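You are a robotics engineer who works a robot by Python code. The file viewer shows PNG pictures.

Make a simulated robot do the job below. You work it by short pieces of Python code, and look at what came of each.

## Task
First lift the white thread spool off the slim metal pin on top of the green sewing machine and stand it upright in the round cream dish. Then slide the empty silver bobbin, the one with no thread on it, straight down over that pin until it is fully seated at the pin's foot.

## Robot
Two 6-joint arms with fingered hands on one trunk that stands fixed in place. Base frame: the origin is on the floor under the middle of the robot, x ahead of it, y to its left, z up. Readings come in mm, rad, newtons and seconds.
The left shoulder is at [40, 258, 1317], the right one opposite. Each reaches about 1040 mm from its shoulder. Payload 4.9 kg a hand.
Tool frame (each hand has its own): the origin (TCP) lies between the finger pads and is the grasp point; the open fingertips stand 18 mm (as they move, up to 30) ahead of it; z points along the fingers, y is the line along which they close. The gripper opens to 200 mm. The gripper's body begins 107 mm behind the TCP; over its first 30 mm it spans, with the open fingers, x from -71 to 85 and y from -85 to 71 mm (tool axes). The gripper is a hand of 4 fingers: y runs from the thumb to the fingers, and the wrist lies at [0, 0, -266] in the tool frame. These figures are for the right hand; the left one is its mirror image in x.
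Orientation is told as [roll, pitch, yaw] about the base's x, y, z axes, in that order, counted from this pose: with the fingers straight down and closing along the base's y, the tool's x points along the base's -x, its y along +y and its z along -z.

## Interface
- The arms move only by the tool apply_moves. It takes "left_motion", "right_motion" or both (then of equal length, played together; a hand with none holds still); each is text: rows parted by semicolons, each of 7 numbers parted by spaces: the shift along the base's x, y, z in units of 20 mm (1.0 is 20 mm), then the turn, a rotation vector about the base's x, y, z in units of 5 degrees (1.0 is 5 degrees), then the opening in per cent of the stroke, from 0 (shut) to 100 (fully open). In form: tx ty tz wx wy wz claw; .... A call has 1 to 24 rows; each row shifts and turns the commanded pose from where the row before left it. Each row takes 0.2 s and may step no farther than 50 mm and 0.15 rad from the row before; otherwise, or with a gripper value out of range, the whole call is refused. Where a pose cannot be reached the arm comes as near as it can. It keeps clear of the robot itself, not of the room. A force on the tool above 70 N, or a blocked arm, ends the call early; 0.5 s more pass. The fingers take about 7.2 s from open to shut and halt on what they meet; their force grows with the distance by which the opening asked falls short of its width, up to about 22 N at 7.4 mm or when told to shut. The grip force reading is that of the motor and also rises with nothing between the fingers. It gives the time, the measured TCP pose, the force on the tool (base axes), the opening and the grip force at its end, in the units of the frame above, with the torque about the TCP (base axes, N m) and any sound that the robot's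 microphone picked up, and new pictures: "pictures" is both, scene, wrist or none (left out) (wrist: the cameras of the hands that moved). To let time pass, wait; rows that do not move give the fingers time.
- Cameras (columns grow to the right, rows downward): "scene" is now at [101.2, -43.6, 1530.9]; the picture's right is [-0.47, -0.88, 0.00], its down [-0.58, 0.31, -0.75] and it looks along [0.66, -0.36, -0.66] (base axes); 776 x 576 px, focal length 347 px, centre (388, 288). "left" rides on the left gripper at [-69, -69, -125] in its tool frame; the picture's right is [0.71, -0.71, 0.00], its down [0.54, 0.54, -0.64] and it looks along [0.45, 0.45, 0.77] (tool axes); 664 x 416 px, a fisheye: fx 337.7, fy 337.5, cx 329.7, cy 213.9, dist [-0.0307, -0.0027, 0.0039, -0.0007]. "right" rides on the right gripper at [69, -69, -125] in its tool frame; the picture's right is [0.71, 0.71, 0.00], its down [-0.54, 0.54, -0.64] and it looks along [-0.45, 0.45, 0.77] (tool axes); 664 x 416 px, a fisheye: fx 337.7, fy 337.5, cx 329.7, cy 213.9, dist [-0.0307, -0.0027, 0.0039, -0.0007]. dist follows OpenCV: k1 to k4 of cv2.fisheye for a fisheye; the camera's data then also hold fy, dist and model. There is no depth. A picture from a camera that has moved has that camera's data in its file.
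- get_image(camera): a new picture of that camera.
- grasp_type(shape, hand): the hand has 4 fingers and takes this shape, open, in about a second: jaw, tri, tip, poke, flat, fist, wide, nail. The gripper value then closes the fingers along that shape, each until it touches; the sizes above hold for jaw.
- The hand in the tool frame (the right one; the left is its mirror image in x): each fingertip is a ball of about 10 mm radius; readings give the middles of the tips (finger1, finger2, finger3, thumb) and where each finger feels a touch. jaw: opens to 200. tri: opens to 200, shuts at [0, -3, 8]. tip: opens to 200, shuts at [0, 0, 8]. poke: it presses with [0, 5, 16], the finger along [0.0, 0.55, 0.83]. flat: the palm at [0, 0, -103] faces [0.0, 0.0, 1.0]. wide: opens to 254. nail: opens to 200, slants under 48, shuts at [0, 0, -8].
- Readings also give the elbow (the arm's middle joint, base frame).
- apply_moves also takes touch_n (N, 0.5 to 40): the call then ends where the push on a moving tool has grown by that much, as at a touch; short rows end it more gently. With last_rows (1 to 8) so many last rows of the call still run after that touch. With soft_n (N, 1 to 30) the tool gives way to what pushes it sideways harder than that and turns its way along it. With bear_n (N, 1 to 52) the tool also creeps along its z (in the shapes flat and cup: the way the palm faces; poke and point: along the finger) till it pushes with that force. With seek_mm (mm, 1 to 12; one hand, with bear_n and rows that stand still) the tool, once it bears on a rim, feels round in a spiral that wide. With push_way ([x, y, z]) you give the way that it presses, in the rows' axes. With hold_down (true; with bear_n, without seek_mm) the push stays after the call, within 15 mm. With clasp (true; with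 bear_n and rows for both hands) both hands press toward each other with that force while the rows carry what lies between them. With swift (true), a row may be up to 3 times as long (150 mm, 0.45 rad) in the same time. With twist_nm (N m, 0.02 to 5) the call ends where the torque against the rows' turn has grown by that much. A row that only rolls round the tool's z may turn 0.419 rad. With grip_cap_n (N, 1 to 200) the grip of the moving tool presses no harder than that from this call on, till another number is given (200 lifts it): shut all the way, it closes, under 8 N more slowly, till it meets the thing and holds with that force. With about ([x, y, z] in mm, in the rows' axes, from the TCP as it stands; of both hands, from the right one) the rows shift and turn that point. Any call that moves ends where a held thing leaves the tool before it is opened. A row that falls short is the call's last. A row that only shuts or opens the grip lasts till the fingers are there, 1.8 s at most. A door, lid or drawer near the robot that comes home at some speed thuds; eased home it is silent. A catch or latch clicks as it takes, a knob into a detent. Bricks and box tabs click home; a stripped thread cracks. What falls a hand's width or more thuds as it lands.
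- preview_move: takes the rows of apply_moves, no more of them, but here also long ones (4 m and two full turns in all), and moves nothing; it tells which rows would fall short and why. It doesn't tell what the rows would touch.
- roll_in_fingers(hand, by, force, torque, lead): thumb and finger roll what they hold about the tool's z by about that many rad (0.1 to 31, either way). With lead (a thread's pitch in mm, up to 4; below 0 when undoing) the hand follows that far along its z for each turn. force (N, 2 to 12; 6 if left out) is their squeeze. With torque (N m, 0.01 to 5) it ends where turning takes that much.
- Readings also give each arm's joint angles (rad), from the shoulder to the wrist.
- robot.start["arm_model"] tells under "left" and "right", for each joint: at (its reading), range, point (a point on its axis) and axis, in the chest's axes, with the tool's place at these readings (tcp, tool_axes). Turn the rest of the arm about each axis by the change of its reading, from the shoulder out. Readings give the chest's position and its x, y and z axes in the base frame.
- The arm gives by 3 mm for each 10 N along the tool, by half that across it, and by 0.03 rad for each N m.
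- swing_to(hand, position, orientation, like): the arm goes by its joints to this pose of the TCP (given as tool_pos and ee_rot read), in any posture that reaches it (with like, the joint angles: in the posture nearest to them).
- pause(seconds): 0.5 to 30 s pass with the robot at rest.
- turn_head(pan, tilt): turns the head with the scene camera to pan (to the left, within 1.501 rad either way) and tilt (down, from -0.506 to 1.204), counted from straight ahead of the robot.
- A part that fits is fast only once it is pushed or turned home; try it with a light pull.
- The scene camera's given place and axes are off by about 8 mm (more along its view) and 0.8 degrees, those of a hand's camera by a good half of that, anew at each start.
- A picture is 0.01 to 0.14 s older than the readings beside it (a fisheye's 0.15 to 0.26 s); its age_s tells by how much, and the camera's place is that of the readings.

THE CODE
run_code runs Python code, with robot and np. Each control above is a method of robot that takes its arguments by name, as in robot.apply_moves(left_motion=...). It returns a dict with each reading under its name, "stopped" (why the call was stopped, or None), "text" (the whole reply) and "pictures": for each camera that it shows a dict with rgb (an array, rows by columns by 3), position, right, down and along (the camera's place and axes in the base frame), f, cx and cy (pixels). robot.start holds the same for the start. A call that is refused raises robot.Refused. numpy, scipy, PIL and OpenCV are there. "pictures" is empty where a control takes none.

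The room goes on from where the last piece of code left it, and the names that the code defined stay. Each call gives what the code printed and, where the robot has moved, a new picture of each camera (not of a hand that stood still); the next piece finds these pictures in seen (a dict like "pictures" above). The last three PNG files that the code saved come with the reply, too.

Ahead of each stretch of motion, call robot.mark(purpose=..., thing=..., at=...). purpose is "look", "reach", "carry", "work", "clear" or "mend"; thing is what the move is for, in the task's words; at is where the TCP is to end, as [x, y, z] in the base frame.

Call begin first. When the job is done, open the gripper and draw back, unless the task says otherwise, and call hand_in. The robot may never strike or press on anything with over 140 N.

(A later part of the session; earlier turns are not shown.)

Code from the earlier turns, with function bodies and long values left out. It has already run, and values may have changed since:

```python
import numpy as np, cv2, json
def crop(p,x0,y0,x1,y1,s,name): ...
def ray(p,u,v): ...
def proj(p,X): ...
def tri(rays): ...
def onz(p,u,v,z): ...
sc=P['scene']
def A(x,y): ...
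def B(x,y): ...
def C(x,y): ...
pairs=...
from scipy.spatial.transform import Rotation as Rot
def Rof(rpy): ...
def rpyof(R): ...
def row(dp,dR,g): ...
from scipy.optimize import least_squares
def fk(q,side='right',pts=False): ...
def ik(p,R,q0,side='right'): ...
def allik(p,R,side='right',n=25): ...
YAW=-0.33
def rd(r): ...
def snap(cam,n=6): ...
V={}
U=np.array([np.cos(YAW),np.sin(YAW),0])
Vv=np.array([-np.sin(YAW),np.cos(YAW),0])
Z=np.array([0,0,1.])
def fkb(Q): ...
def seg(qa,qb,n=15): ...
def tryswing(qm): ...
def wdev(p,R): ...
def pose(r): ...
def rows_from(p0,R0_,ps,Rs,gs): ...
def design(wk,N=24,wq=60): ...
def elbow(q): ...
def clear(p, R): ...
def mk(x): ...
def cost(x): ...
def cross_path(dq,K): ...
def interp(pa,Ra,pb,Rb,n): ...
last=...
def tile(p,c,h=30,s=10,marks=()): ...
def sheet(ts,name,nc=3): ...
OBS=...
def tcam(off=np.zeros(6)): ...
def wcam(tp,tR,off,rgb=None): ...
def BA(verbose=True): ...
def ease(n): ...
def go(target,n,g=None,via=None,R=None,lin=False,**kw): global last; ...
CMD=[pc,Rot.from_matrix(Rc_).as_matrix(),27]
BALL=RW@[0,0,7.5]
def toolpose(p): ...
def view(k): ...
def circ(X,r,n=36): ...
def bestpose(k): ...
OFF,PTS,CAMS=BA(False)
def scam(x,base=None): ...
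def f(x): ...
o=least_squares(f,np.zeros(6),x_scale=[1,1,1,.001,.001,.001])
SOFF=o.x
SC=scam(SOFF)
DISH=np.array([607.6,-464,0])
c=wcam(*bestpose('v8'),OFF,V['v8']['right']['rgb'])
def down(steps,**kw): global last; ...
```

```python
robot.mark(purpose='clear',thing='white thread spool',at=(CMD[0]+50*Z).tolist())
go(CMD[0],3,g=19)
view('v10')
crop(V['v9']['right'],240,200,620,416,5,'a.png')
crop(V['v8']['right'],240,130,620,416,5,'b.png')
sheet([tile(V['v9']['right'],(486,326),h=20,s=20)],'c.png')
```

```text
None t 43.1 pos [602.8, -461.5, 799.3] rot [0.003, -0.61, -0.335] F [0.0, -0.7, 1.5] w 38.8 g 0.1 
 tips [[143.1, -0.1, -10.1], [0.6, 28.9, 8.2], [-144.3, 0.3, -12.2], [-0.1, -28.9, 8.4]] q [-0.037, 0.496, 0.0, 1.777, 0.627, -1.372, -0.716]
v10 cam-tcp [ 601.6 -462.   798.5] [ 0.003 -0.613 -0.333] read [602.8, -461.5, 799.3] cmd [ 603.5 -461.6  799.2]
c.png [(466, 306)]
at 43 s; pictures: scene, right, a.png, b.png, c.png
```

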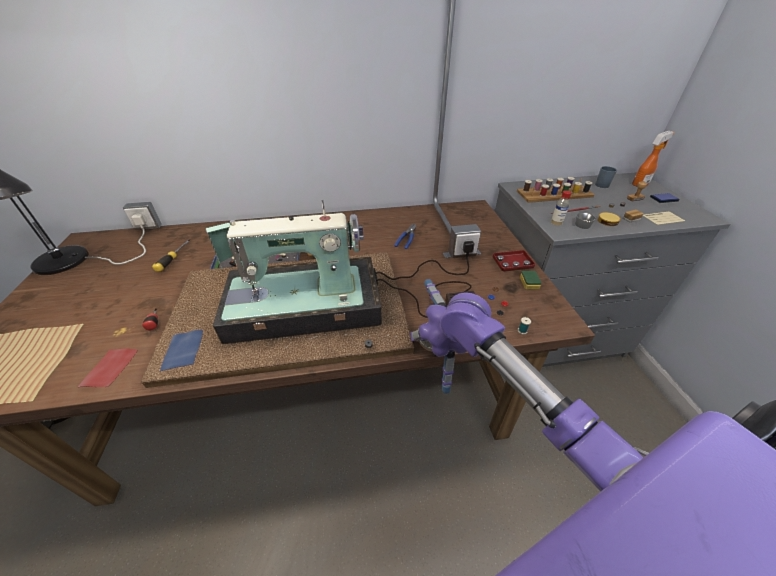

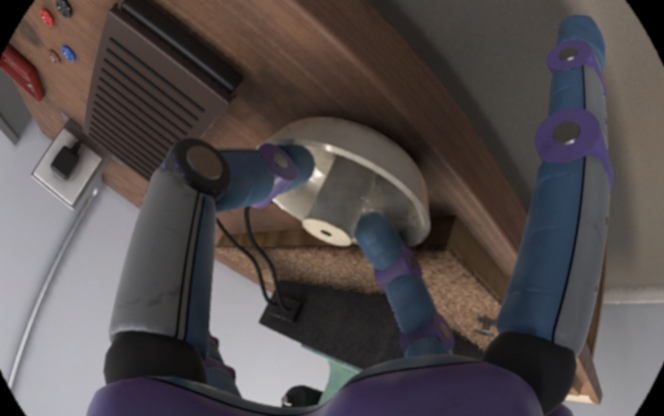

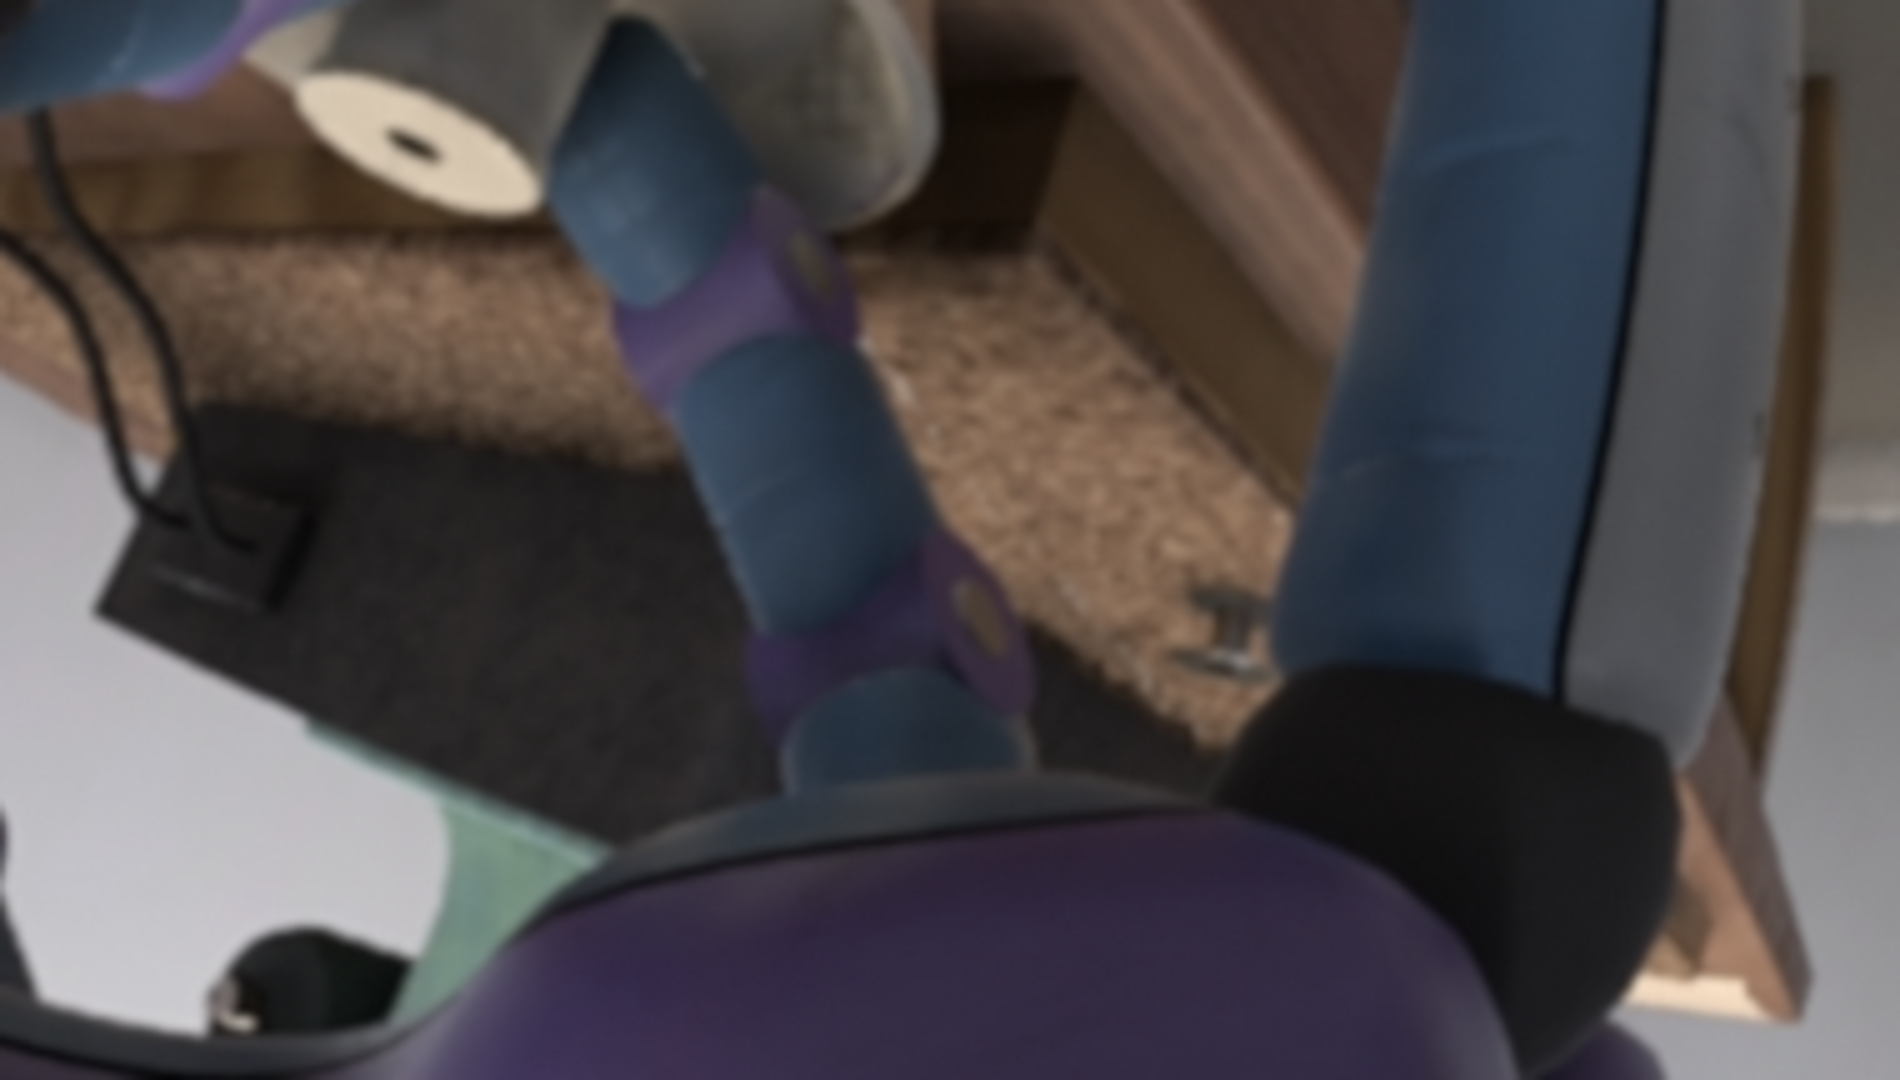

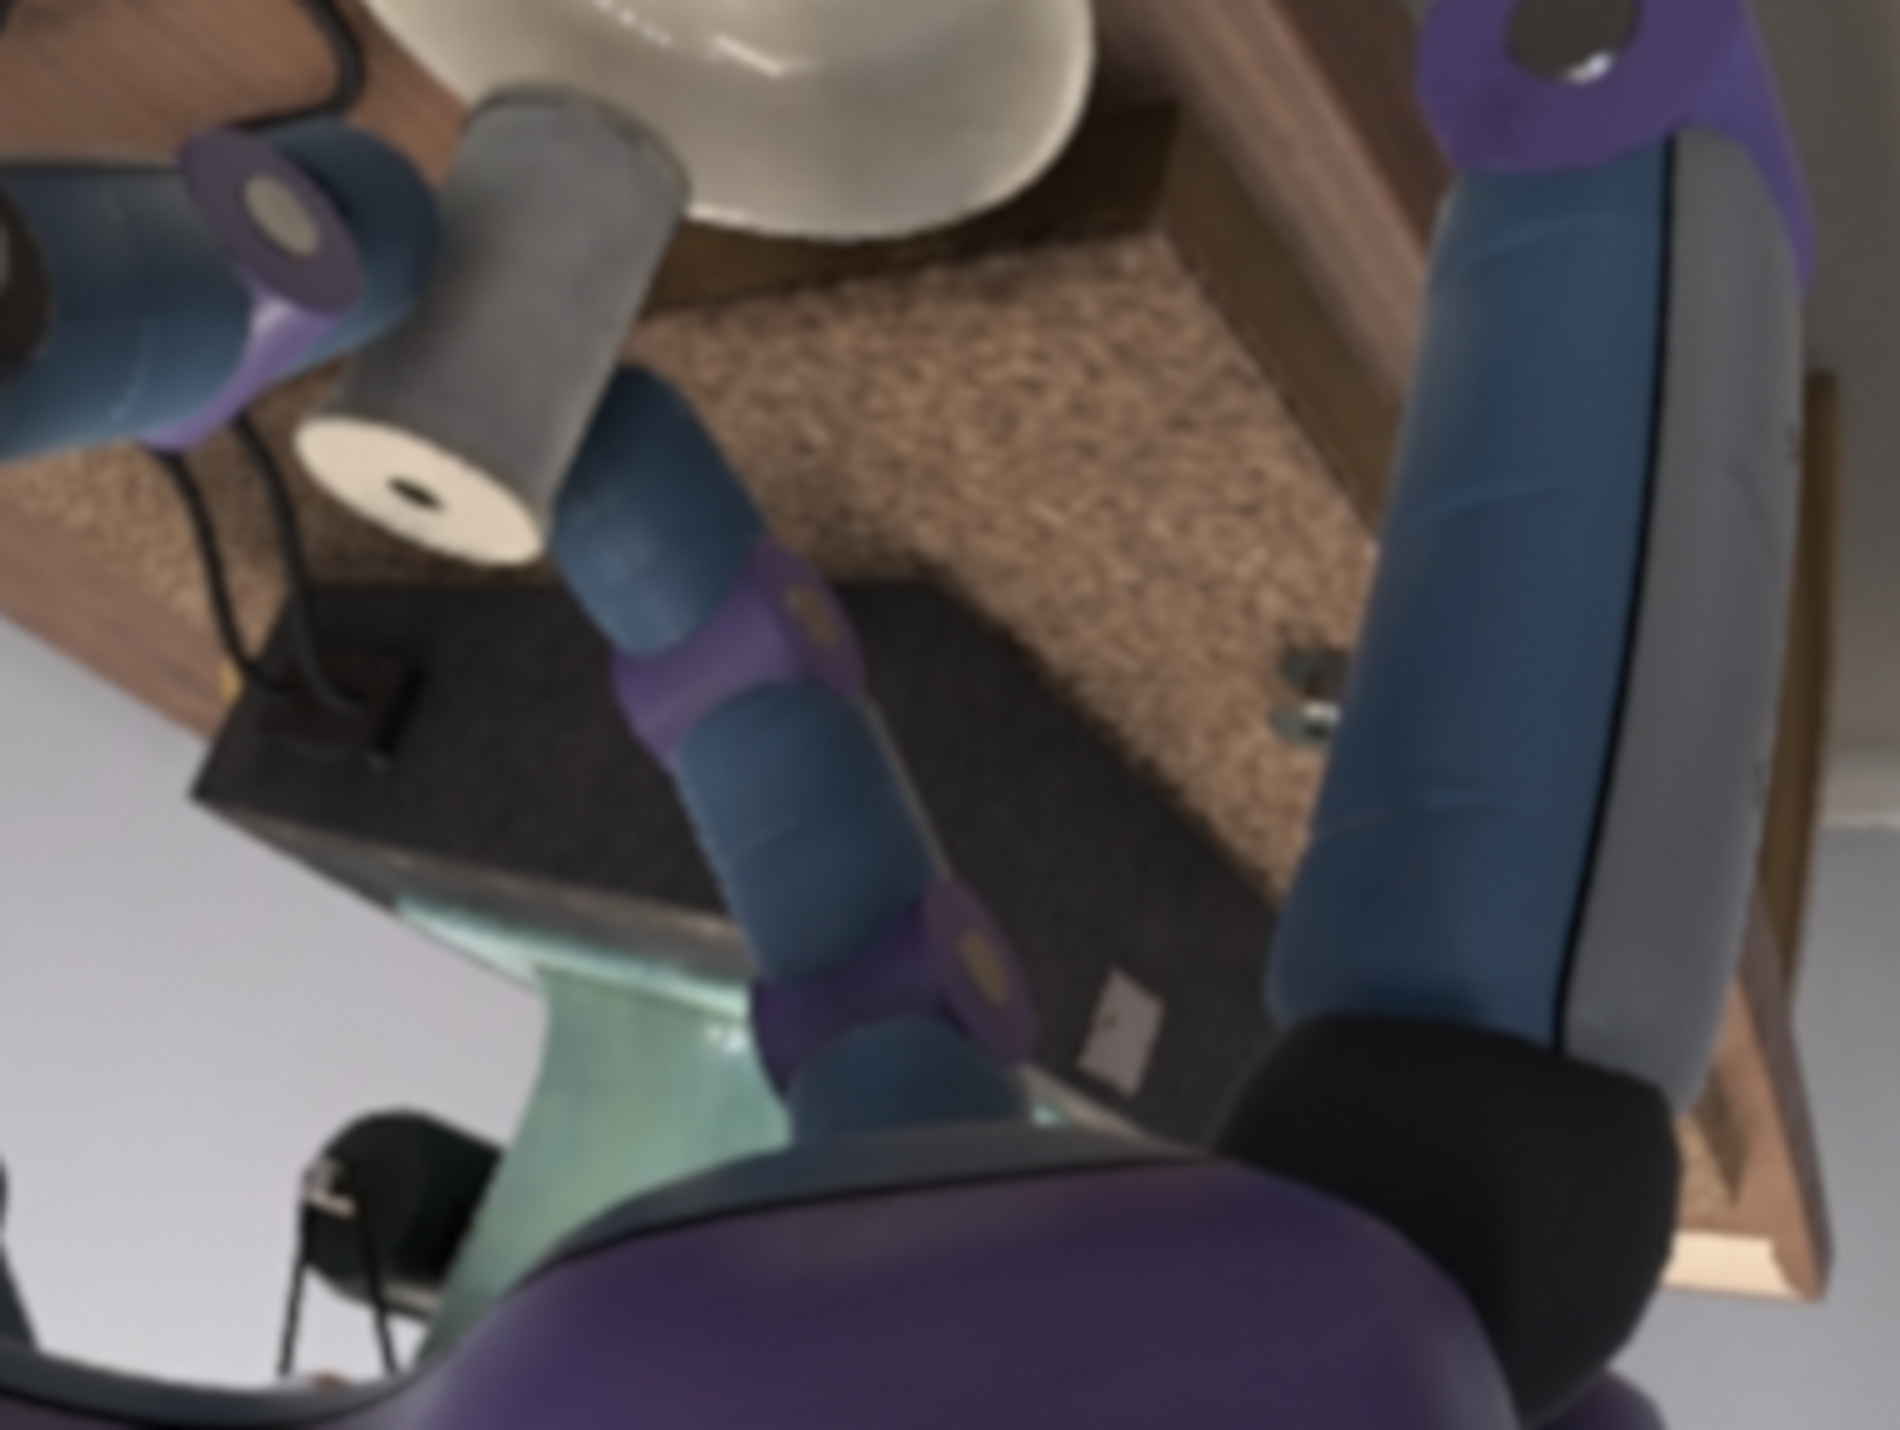

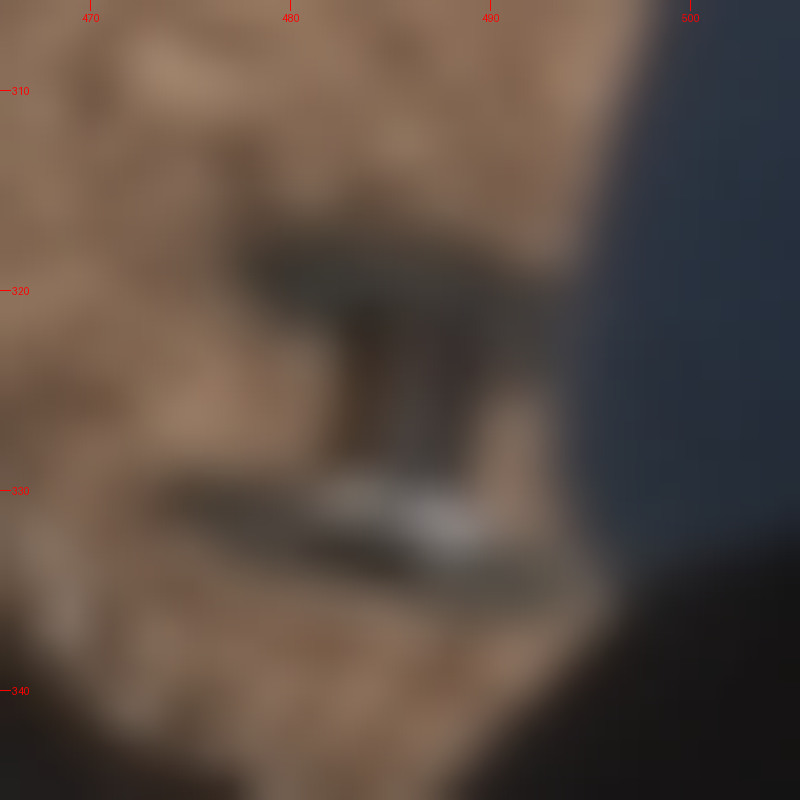

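```python
print(last['text'][last['text'].find('right_tool'):])
sheet([tile(V[k]['right'],(340,180),h=110,s=4) for k in('v9','v10')],'a.png')
OBS['bob']={'start':C(648,442),'v8':(503,275.5),'v9':(483.8,332.7)}
OBS['matc']={'start':C(556,324),'v8':(240+1160/5-.5,130+228/5-.5),'v9':(240+1035/5-.5,200+245/5-.5)}
OBS['matb']={'v8':(240+1178/5-.5,130+100/5-.5),'v9':(240+1082/5-.5,200+78/5-.5)}
OBS['bBR']={'v8':(240+188/5-.5,130+795/5-.5),'v9':(240+95/5-.5,200+612/5-.5),'start':C(367,683)}
OBS['blue']={'start':C(108,258),'v8':(110,15.5),'v9':(68,52)}
OFF2,PTS2,CAMS2=BA()
```

```text
right_tool_pos: [602.8, -461.5, 799.3]
right_ee_rot: [0.003, -0.61, -0.335]
right_contact_force: [0.0, -0.7, 1.5]
right_mean force: [-0.07, -0.51, 0.57]
right_torque: [0.0, -0.04, 0.02]
right_width: 38.8
right_grasp_force: 0.1
right_shape: tip
right_fingertips: [[143.1, -0.1, -10.1], [0.6, 28.9, 8.2], [-144.3, 0.3, -12.2], [-0.1, -28.9, 8.4]]
right_touch: [-, [5.1, 46.1, 3.8], -, -]
right_joint angles: [-0.037, 0.496, 0.0, 1.777, 0.627, -1.372, -0.716]
right_elbow: [60.5, -436.3, 989.0]
right joints allow a turn about the tool's z of: [3.665, -2.269]
chest position: [1.6, 0.3, 1316.0]
chest axes: [[1.0, 0.0, 0.0], [0.0, 1.0, 0.0], [0.0, 0.0, 1.0]]
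head pan, tilt: [-0.492, 0.716]
a.png [(230, 70), (230, 70)]
off [ 1.905 -6.069 -4.784  0.008  0.007 -0.002] sd [0.477 0.435 0.655 0.002 0.002 0.002] cost 45.77615523166176
top [ 856.9 -272.6 1128.7] [1.  0.5 0.6] {'start': [-0.1, -0.1], 'v0': [-0.2, -0.2], 'v1': [-0.7, -0.0], 'v2': [0.1, 0.3], 'v3': [-0.3, -0.6], 'v4': [-0.0, -0.1], 'v5': [0.7, 0.5]}
tip [ 856.4 -272.1 1135.3] [1.  0.5 0.6] {'v0': [0.2, 0.6], 'v1': [-0.1, 0.2], 'v2': [0.1, -0.5], 'v3': [-0.2, -0.2], 'v5': [-0.3, -0.2], 'v7': [0.3, 0.1]}
hole [ 863.8 -240.9 1085.4] [1.2 0.7 1. ] {'start': [0.3, 0.2], 'v0': [0.3, 0.2], 'v1': [0.2, -0.6], 'v3': [0.5, -0.2], 'v4': [0.2, 0.1], 'v5': [-0.8, 0.1], 'v7': [-0.2, -0.2]}
blk [ 889.6 -197.4 1089.5] [1.5 1.  1. ] {'start': [-0.0, -0.1], 'v0': [0.2, 0.4], 'v1': [-0.0, -0.2], 'v3': [0.2, 0.2], 'v4': [-0.0, 0.1], 'v5': [-0.0, -0.2], 'v7': [-0.2, -0.1]}
star [ 884.6 -159.7  864.4] [3.5 2.6 5.9] {'start': [-0.0, -0.2], 'v3': [0.6, 1.4], 'v4': [-0.7, -0.3], 'v5': [0.1, -0.3]}
knob [ 820.7 -262.2  953. ] [2.8 1.5 4.4] {'start': [-0.2, 0.1], 'v3': [0.1, -0.0]}
blueA [1361.4 -288.7  780.9] [29.5  1.9 20.3] {'v3': [0.2, 0.5], 'v4': [0.1, -0.8], 'v7': [-0.3, 0.2]}
blueB [1396.6 -310.1  798.8] [31.2  1.7 19.5] {'v3': [-0.3, 0.6], 'v4': [0.2, -0.2], 'v7': [0.1, -0.3]}
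bob [ 663.9 -288.7  802.5] [1.5 1.4 1. ] {'start': [0.2, 0.1], 'v8': [-0.2, -0.3], 'v9': [0.2, 0.3]}
matc [ 606.4 -391.2  784.3] [1.6 1.  1.2] {'start': [0.2, -0.3], 'v8': [-0.6, 0.1], 'v9': [0.4, -0.0]}
matb [ 607.  -391.7  761.1] [2.3 1.5 1.9] {'v8': [0.5, 0.1], 'v9': [-0.4, -0.1]}
bBR [ 930.9 -427.5  863.9] [2.3 1.  1. ] {'v8': [0.4, 0.1], 'v9': [-0.1, 0.1], 'start': [-0.8, -0.1]}
blue [ 680.  -731.4  761.9] [1.6 1.6 1.1] {'start': [0.1, 0.4], 'v8': [-0.2, -0.5], 'v9': [0.1, 0.2]}
[[-1.0, -1.3], [1.4, 1.8], [-1.2, 0.0], [-0.5, -1.6], [-1.1, -1.0], [2.5, 2.4], [-0.1, 0.2], [0.2, -0.5]]
{'start': [0.0, -0.1, -0.0], 'v0': [-0.2, 1.0, 1.4], 'v1': [0.3, -1.1, -0.4], 'v2': [-0.1, 0.3, -0.1], 'v3': [-0.4, 0.7, -0.1], 'v4': [-0.1, -0.2, -0.4], 'v5': [0.4, -0.4, 0.3], 'v7': [0.1, -0.3, -0.2], 'v8': [-0.0, -0.2, -0.3], 'v9': [-0.0, 0.3, 0.2]}
at 43 s; pictures: a.png
```

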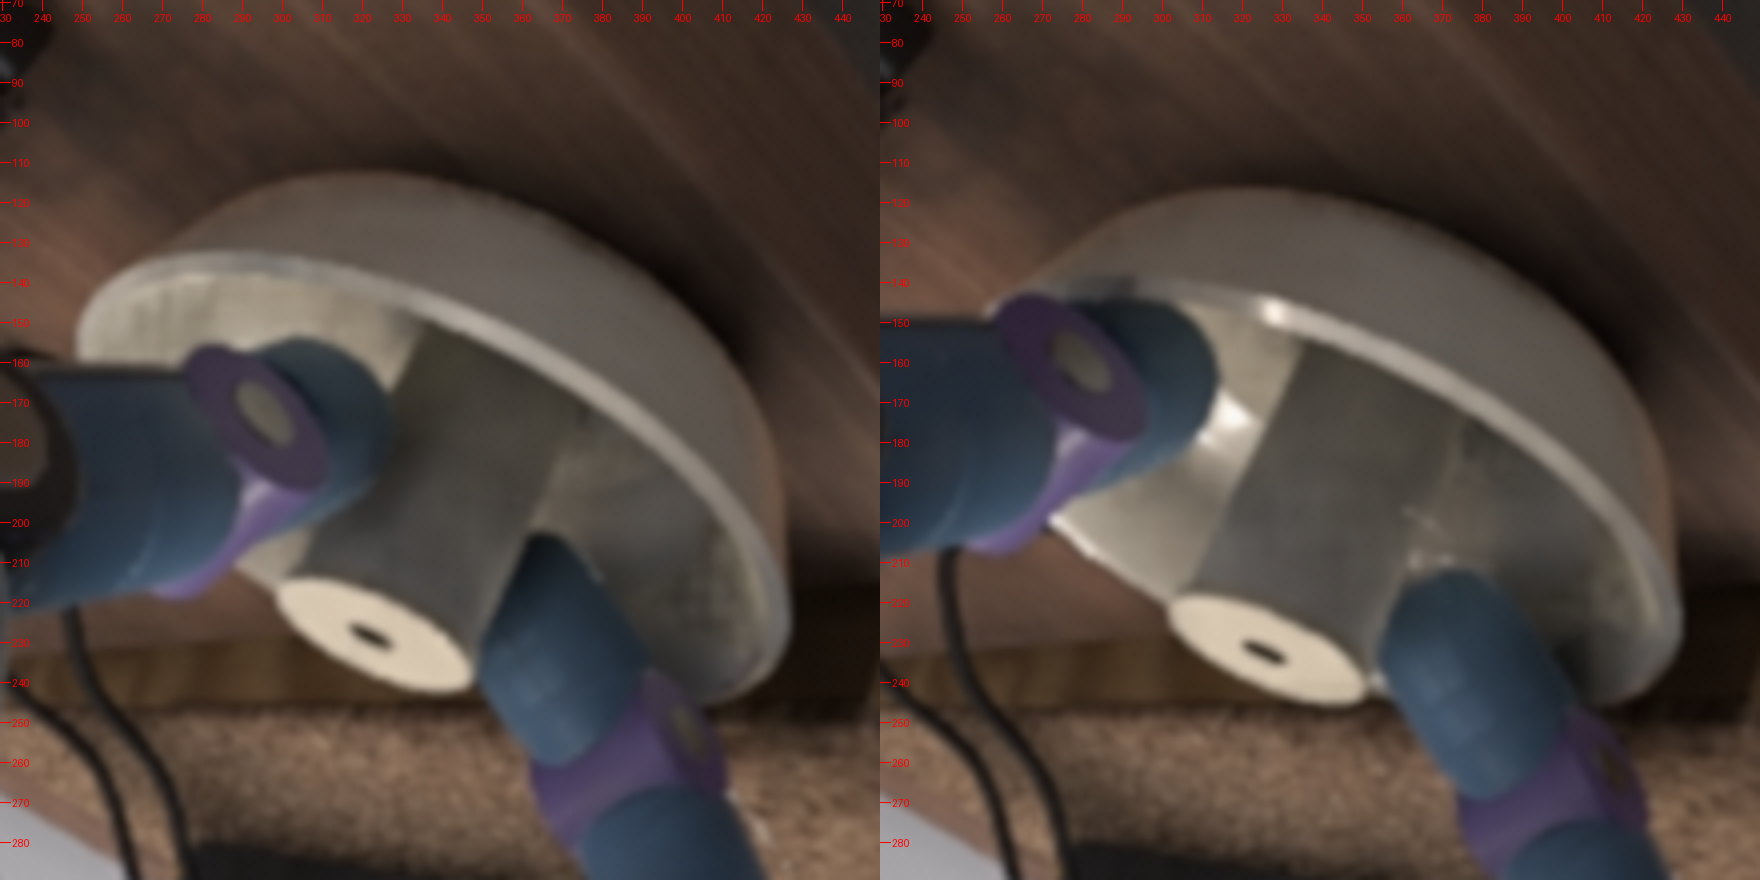

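```python
OFF,PTS,CAMS=OFF2,PTS2,CAMS2
X,e=tri([ray(CAMS['v3'],456.3,71.8),ray(CAMS['v4'],446,30),ray(CAMS['v5'],439,60)]); print('dial',X,e,X@U,X@Vv,'pin',PTS['tip']@U,PTS['tip']@Vv)
o_,d_=ray(tcam(OFF),296,174); print('joint',o_+d_*(11-o_[0])/d_[0])
robot.mark(purpose='clear',thing='white thread spool',at=(CMD[0]+45*Z).tolist())
go(CMD[0]+45*Z+3.5*Vv,6,via=[CMD[0]+10*Z+3.5*Vv])
view('v11')
RB=Rof([0,-np.radians(48),YAW]); BALLB=RB@[0,0,8]
BOB=PTS['bob']*[1,1,0]
robot.mark(purpose='reach',thing='empty silver bobbin',at=(BOB+802*Z-BALLB).tolist())
go(BOB+845*Z-BALLB,12,R=RB,g=18,via=[BOB+865*Z-BALLB-30*Vv])
view('v12')
c=wcam(*bestpose('v12'),OFF,V['v12']['right']['rgb'])
sheet([tile(c,proj(c,PTS['bob']),h=40,s=12,marks=[proj(c,x) for x in circ(PTS['bob'],10.3)])],'a.png')
sheet([tile(V['v11']['right'],(370,130),h=100,s=5)],'b.png')
```

```text
dial [ 794.7 -270.3 1051.7] [1.3, 1.0, 1.2] 839.4086809771421 1.8017492096788907 pin 898.3307305771723 20.065738253187888
joint [ 11.    -33.837 -17.989]
None t 44.7 pos [604.2, -458.8, 844.9] rot [0.003, -0.61, -0.335] F [0.1, 0.0, 0.3] w 38.8 g 0.1 
 tips [[145.9, 0.0, -14.4], [1.2, 28.3, 8.8], [-144.7, -0.3, -10.8], [-0.1, -28.9, 8.4]] q [-0.014, 0.546, 0.0, 1.861, 0.714, -1.496, -0.641]
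v11 cam-tcp [ 602.9 -458.4  844.1] [ 0.002 -0.611 -0.332] read [604.2, -458.8, 844.9] cmd [ 604.7 -458.3  844.2]
None t 47.4 pos [658.0, -287.4, 848.7] rot [-0.008, -0.832, -0.325] F [0.9, -0.8, -0.4] w 36.2 g 0.0 
 tips [[146.0, -0.9, -12.1], [0.2, 27.4, 7.8], [-146.4, -0.2, -13.1], [-0.2, -28.3, 7.9]] q [0.023, -0.119, 0.0, 1.836, -0.033, -1.248, -0.899]
v12 cam-tcp [ 657.  -287.2  849.1] [-0.007 -0.832 -0.325] read [658.0, -287.4, 848.7] cmd [ 658.2 -286.8  850.4]
a.png [(335, 97)]
b.png [(270, 30)]
at 47 s; pictures: scene, right, a.png, b.png
```

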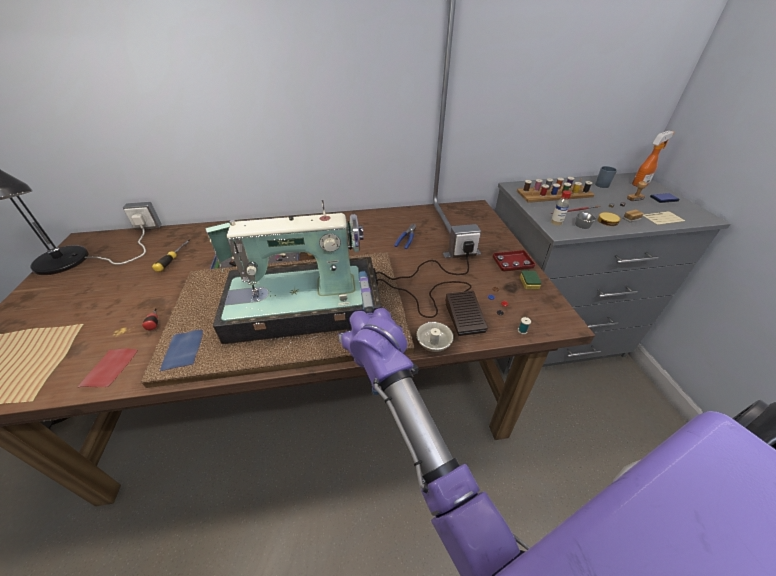

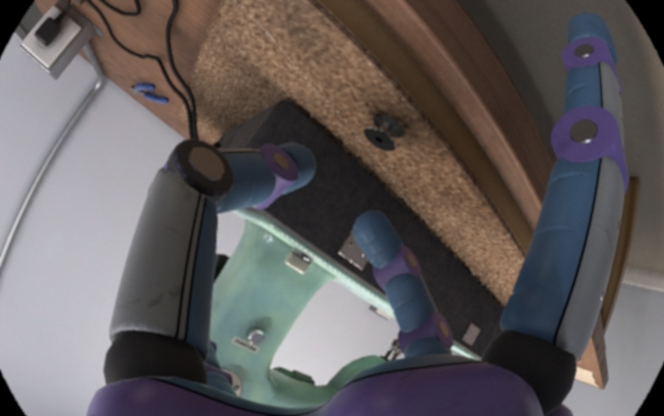

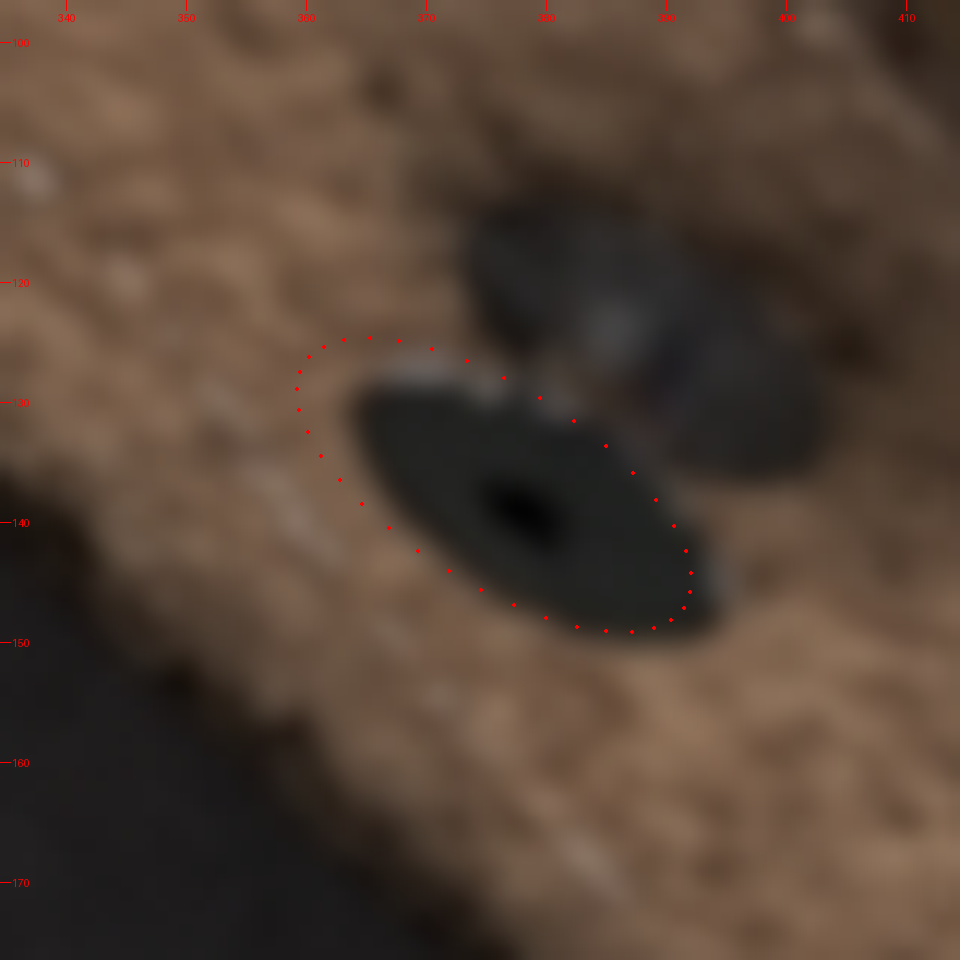

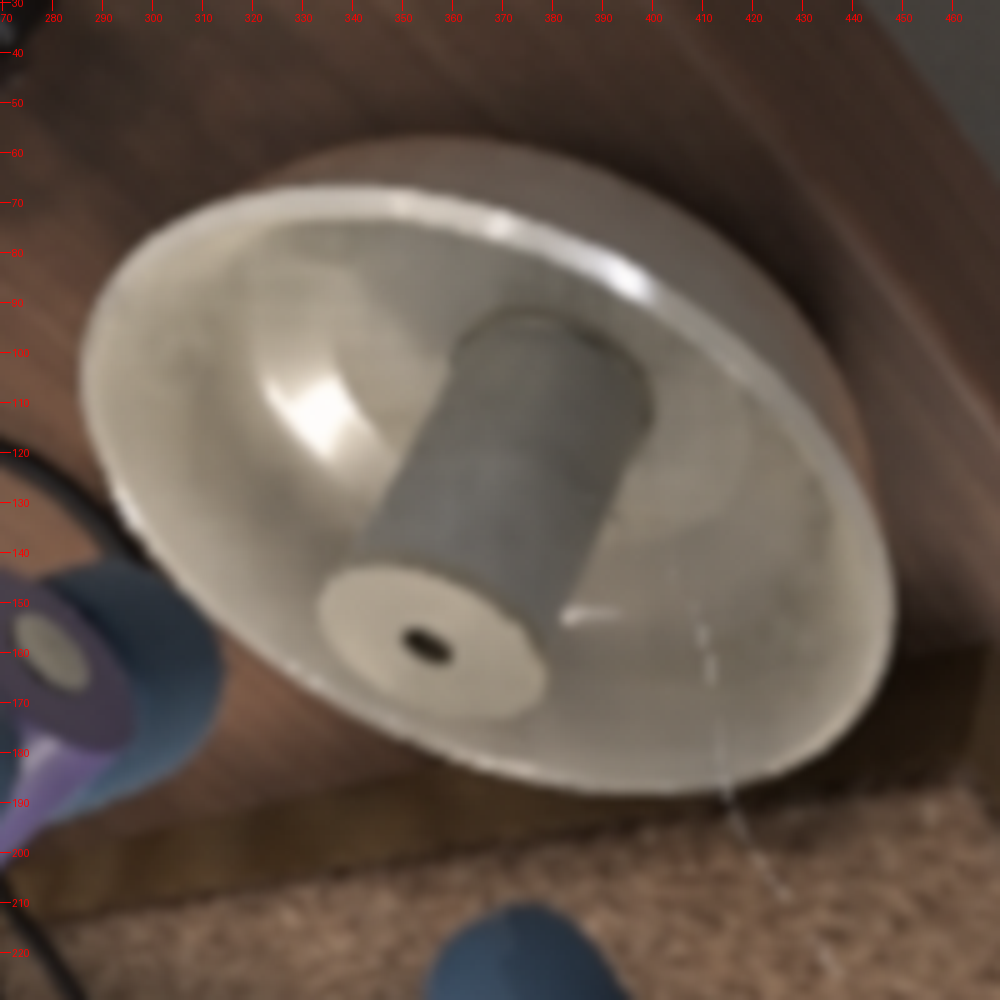

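```python
OBS['bob']['v12']=(378.0,139.0)
OBS['bobb']={'v9':(486,320.3),'v12':(388.5,124.8)}
OFF,PTS,CAMS=BA(False); print(OFF,PTS['bob'],PTS['bobb'],PTS['tip'])
D0=np.array([800,-268,1040.])
sheet([tile(CAMS[k],proj(CAMS[k],D0),h=45,s=7) for k in('v0','v3','v4','v5','v12')]+[tile(dict(SC,rgb=V['start']['scene']['rgb']),proj(SC,D0),h=15,s=21)],'a.png')
crop(V['v12']['right'],190,190,420,400,5,'b.png')
```

```text
[ 1.811 -6.209 -4.582  0.007  0.007 -0.003] [ 664.96  -287.295  802.021] [ 668.031 -286.163  789.366] [ 856.271 -272.105 1135.435]
a.png [(444, -35), (414, 24), (402, -15), (395, 9), (166, 354), (318, 230)]
at 47 s; pictures: a.png, b.png
```

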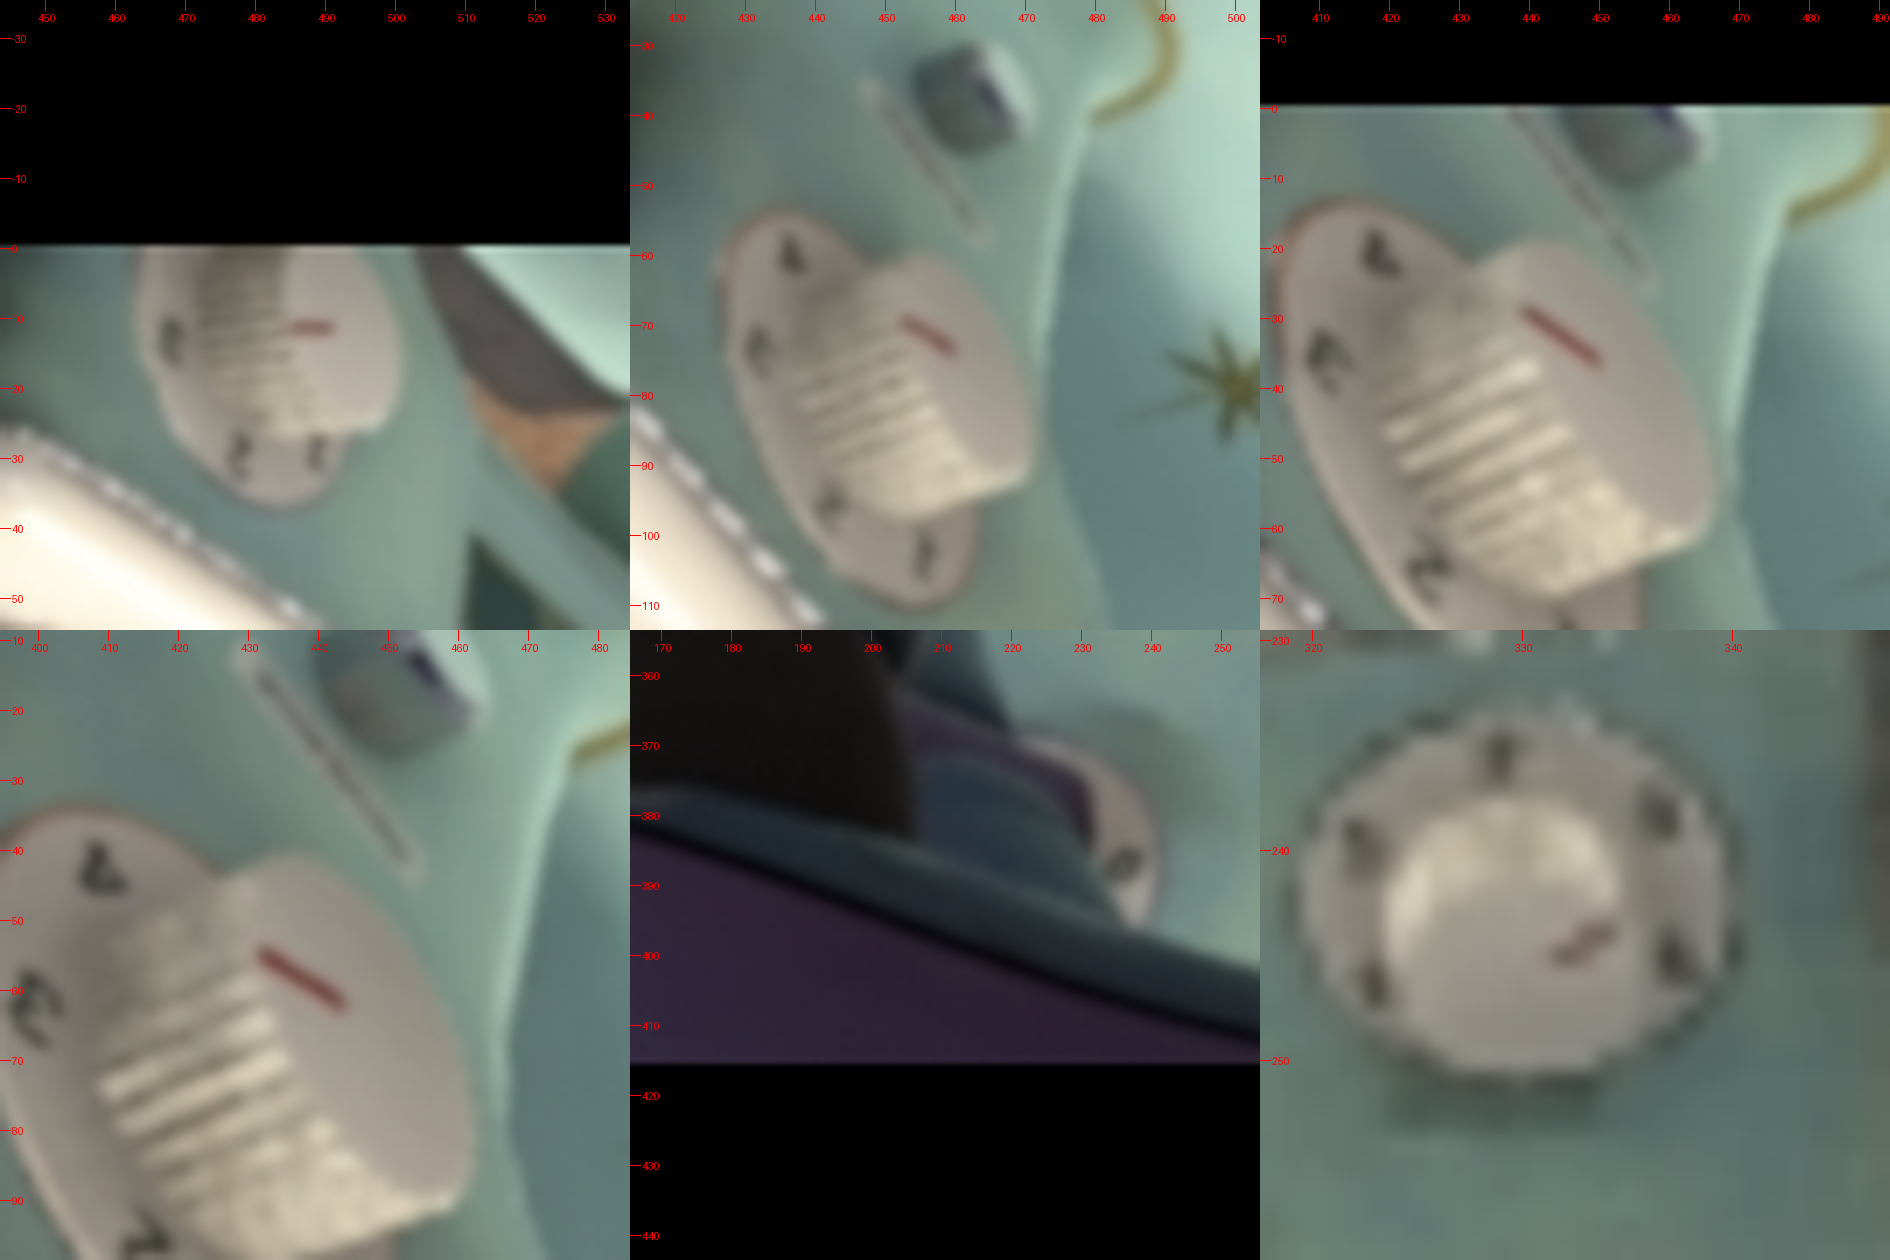

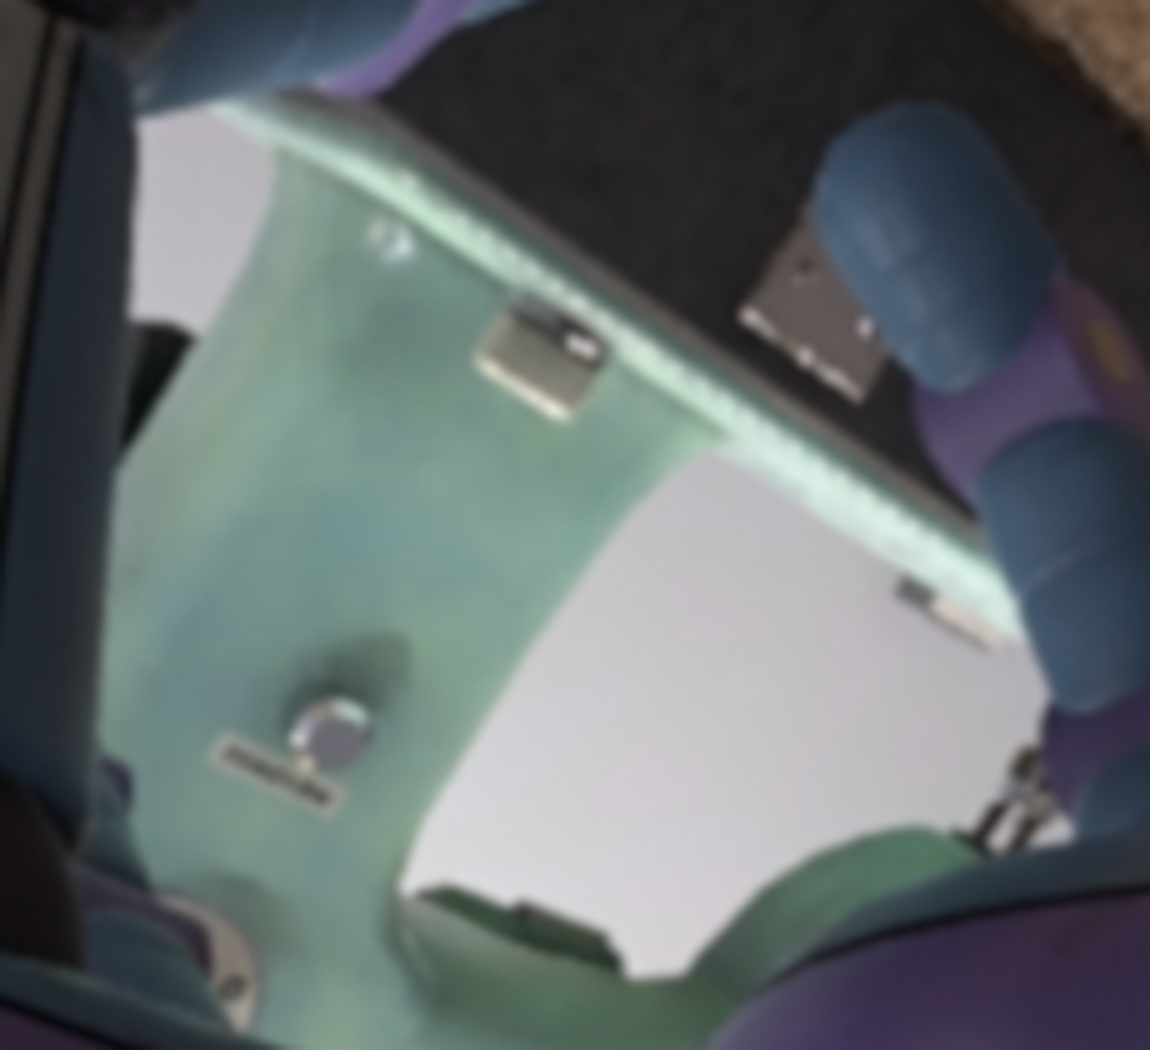

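```python
OBS['mark']={'v0':(488.2,11.3),'v3':(456.2,71.6),'v4':(444.6,32.7),'v5':(437.7,58.4)}
OFF,PTS,CAMS=BA(False); X=PTS['mark']; print('dial',X,X@U,X@Vv, proj(SC,X))
print(tri([ray(CAMS[k],*uv) for k,uv in OBS['mark'].items()]+[ray(SC,333,244.5)]))
def onu(p,px,py,u):
    o,d=ray(p,px,py); X=o+d*(u-o@U)/(d@U); return X.round(1),round(X@Vv)
c=CAMS['v12']
print('bed',onu(c,190+470/5-.5,190+262/5-.5,803),'base',onu(c,190+560/5-.5,190+228/5-.5,790))
print('basefoot',onz(c,290,99,790)@U,onz(c,420,218,790)@U,'table edge',onz(c,430,80,761)@U)
print(PTS['bob'],PTS['bob']@U,PTS['bob']@Vv)
for z in(789,790,791,792): print(z,proj(c,PTS['bob']*[1,1,0]+z*Z))
```

```text
dial [ 802.578 -267.676 1040.401] 846.011483154099 6.836596773405449 [332.893 243.927]
(array([ 802.9, -267.5, 1039.5]), [0.7, 0.6, 0.1, 0.3, 0.9])
bed (array([ 748.4, -293.2,  873.1]), -35) base (array([ 737.1, -285.9,  862.5]), -32)
basefoot 790.8849083742308 789.3709016778507 table edge 702.8177353264119
[ 664.891 -287.296  802.044] 722.1113168904084 -56.341099907465896
789 [388.993 121.655]
790 [388.185 122.925]
791 [387.371 124.202]
792 [386.554 125.486]
at 47 s; pictures: none, as the robot has not moved
```

```python
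RB=Rof([0,-np.radians(50),YAW]); PINCH=np.array([0.3,0,7.7]); BALLB=RB@PINCH
BOB=PTS['bob']*[1,1,0]
CMD[1]=Rof([-0.0075,-0.832,-0.325])   # as read
V['v12']['cmd'][1]=CMD[1].copy()
go(BOB+804.5*Z-BALLB,10,R=RB,g=17,touch_n=3)
view('v13')
c=wcam(*bestpose('v13'),OFF,V['v13']['right']['rgb'])
sheet([tile(c,proj(c,PTS['bob']),h=60,s=9,marks=[proj(c,x) for x in circ(PTS['bob'],10.3)]+[proj(tcam(OFF),PINCH)])],'a.png')
```

```text
None t 49.8 pos [659.6, -286.7, 810.7] rot [0.009, -0.879, -0.336] F [-0.4, 0.4, 1.1] w 34.9 g 0.1 
 tips [[146.2, -0.2, -13.5], [0.3, 26.1, 8.3], [-146.4, -0.2, -13.1], [-0.4, -27.2, 7.8]] q [-0.014, -0.113, 0.0, 1.752, -0.127, -1.059, -0.894]
v13 cam-tcp [ 658.1 -287.5  809.5] [ 0.008 -0.875 -0.337] read [659.6, -286.7, 810.7] cmd [ 659.5 -285.4  809.7]
a.png [(280, 135)]
at 50 s; pictures: scene, right, a.png
```

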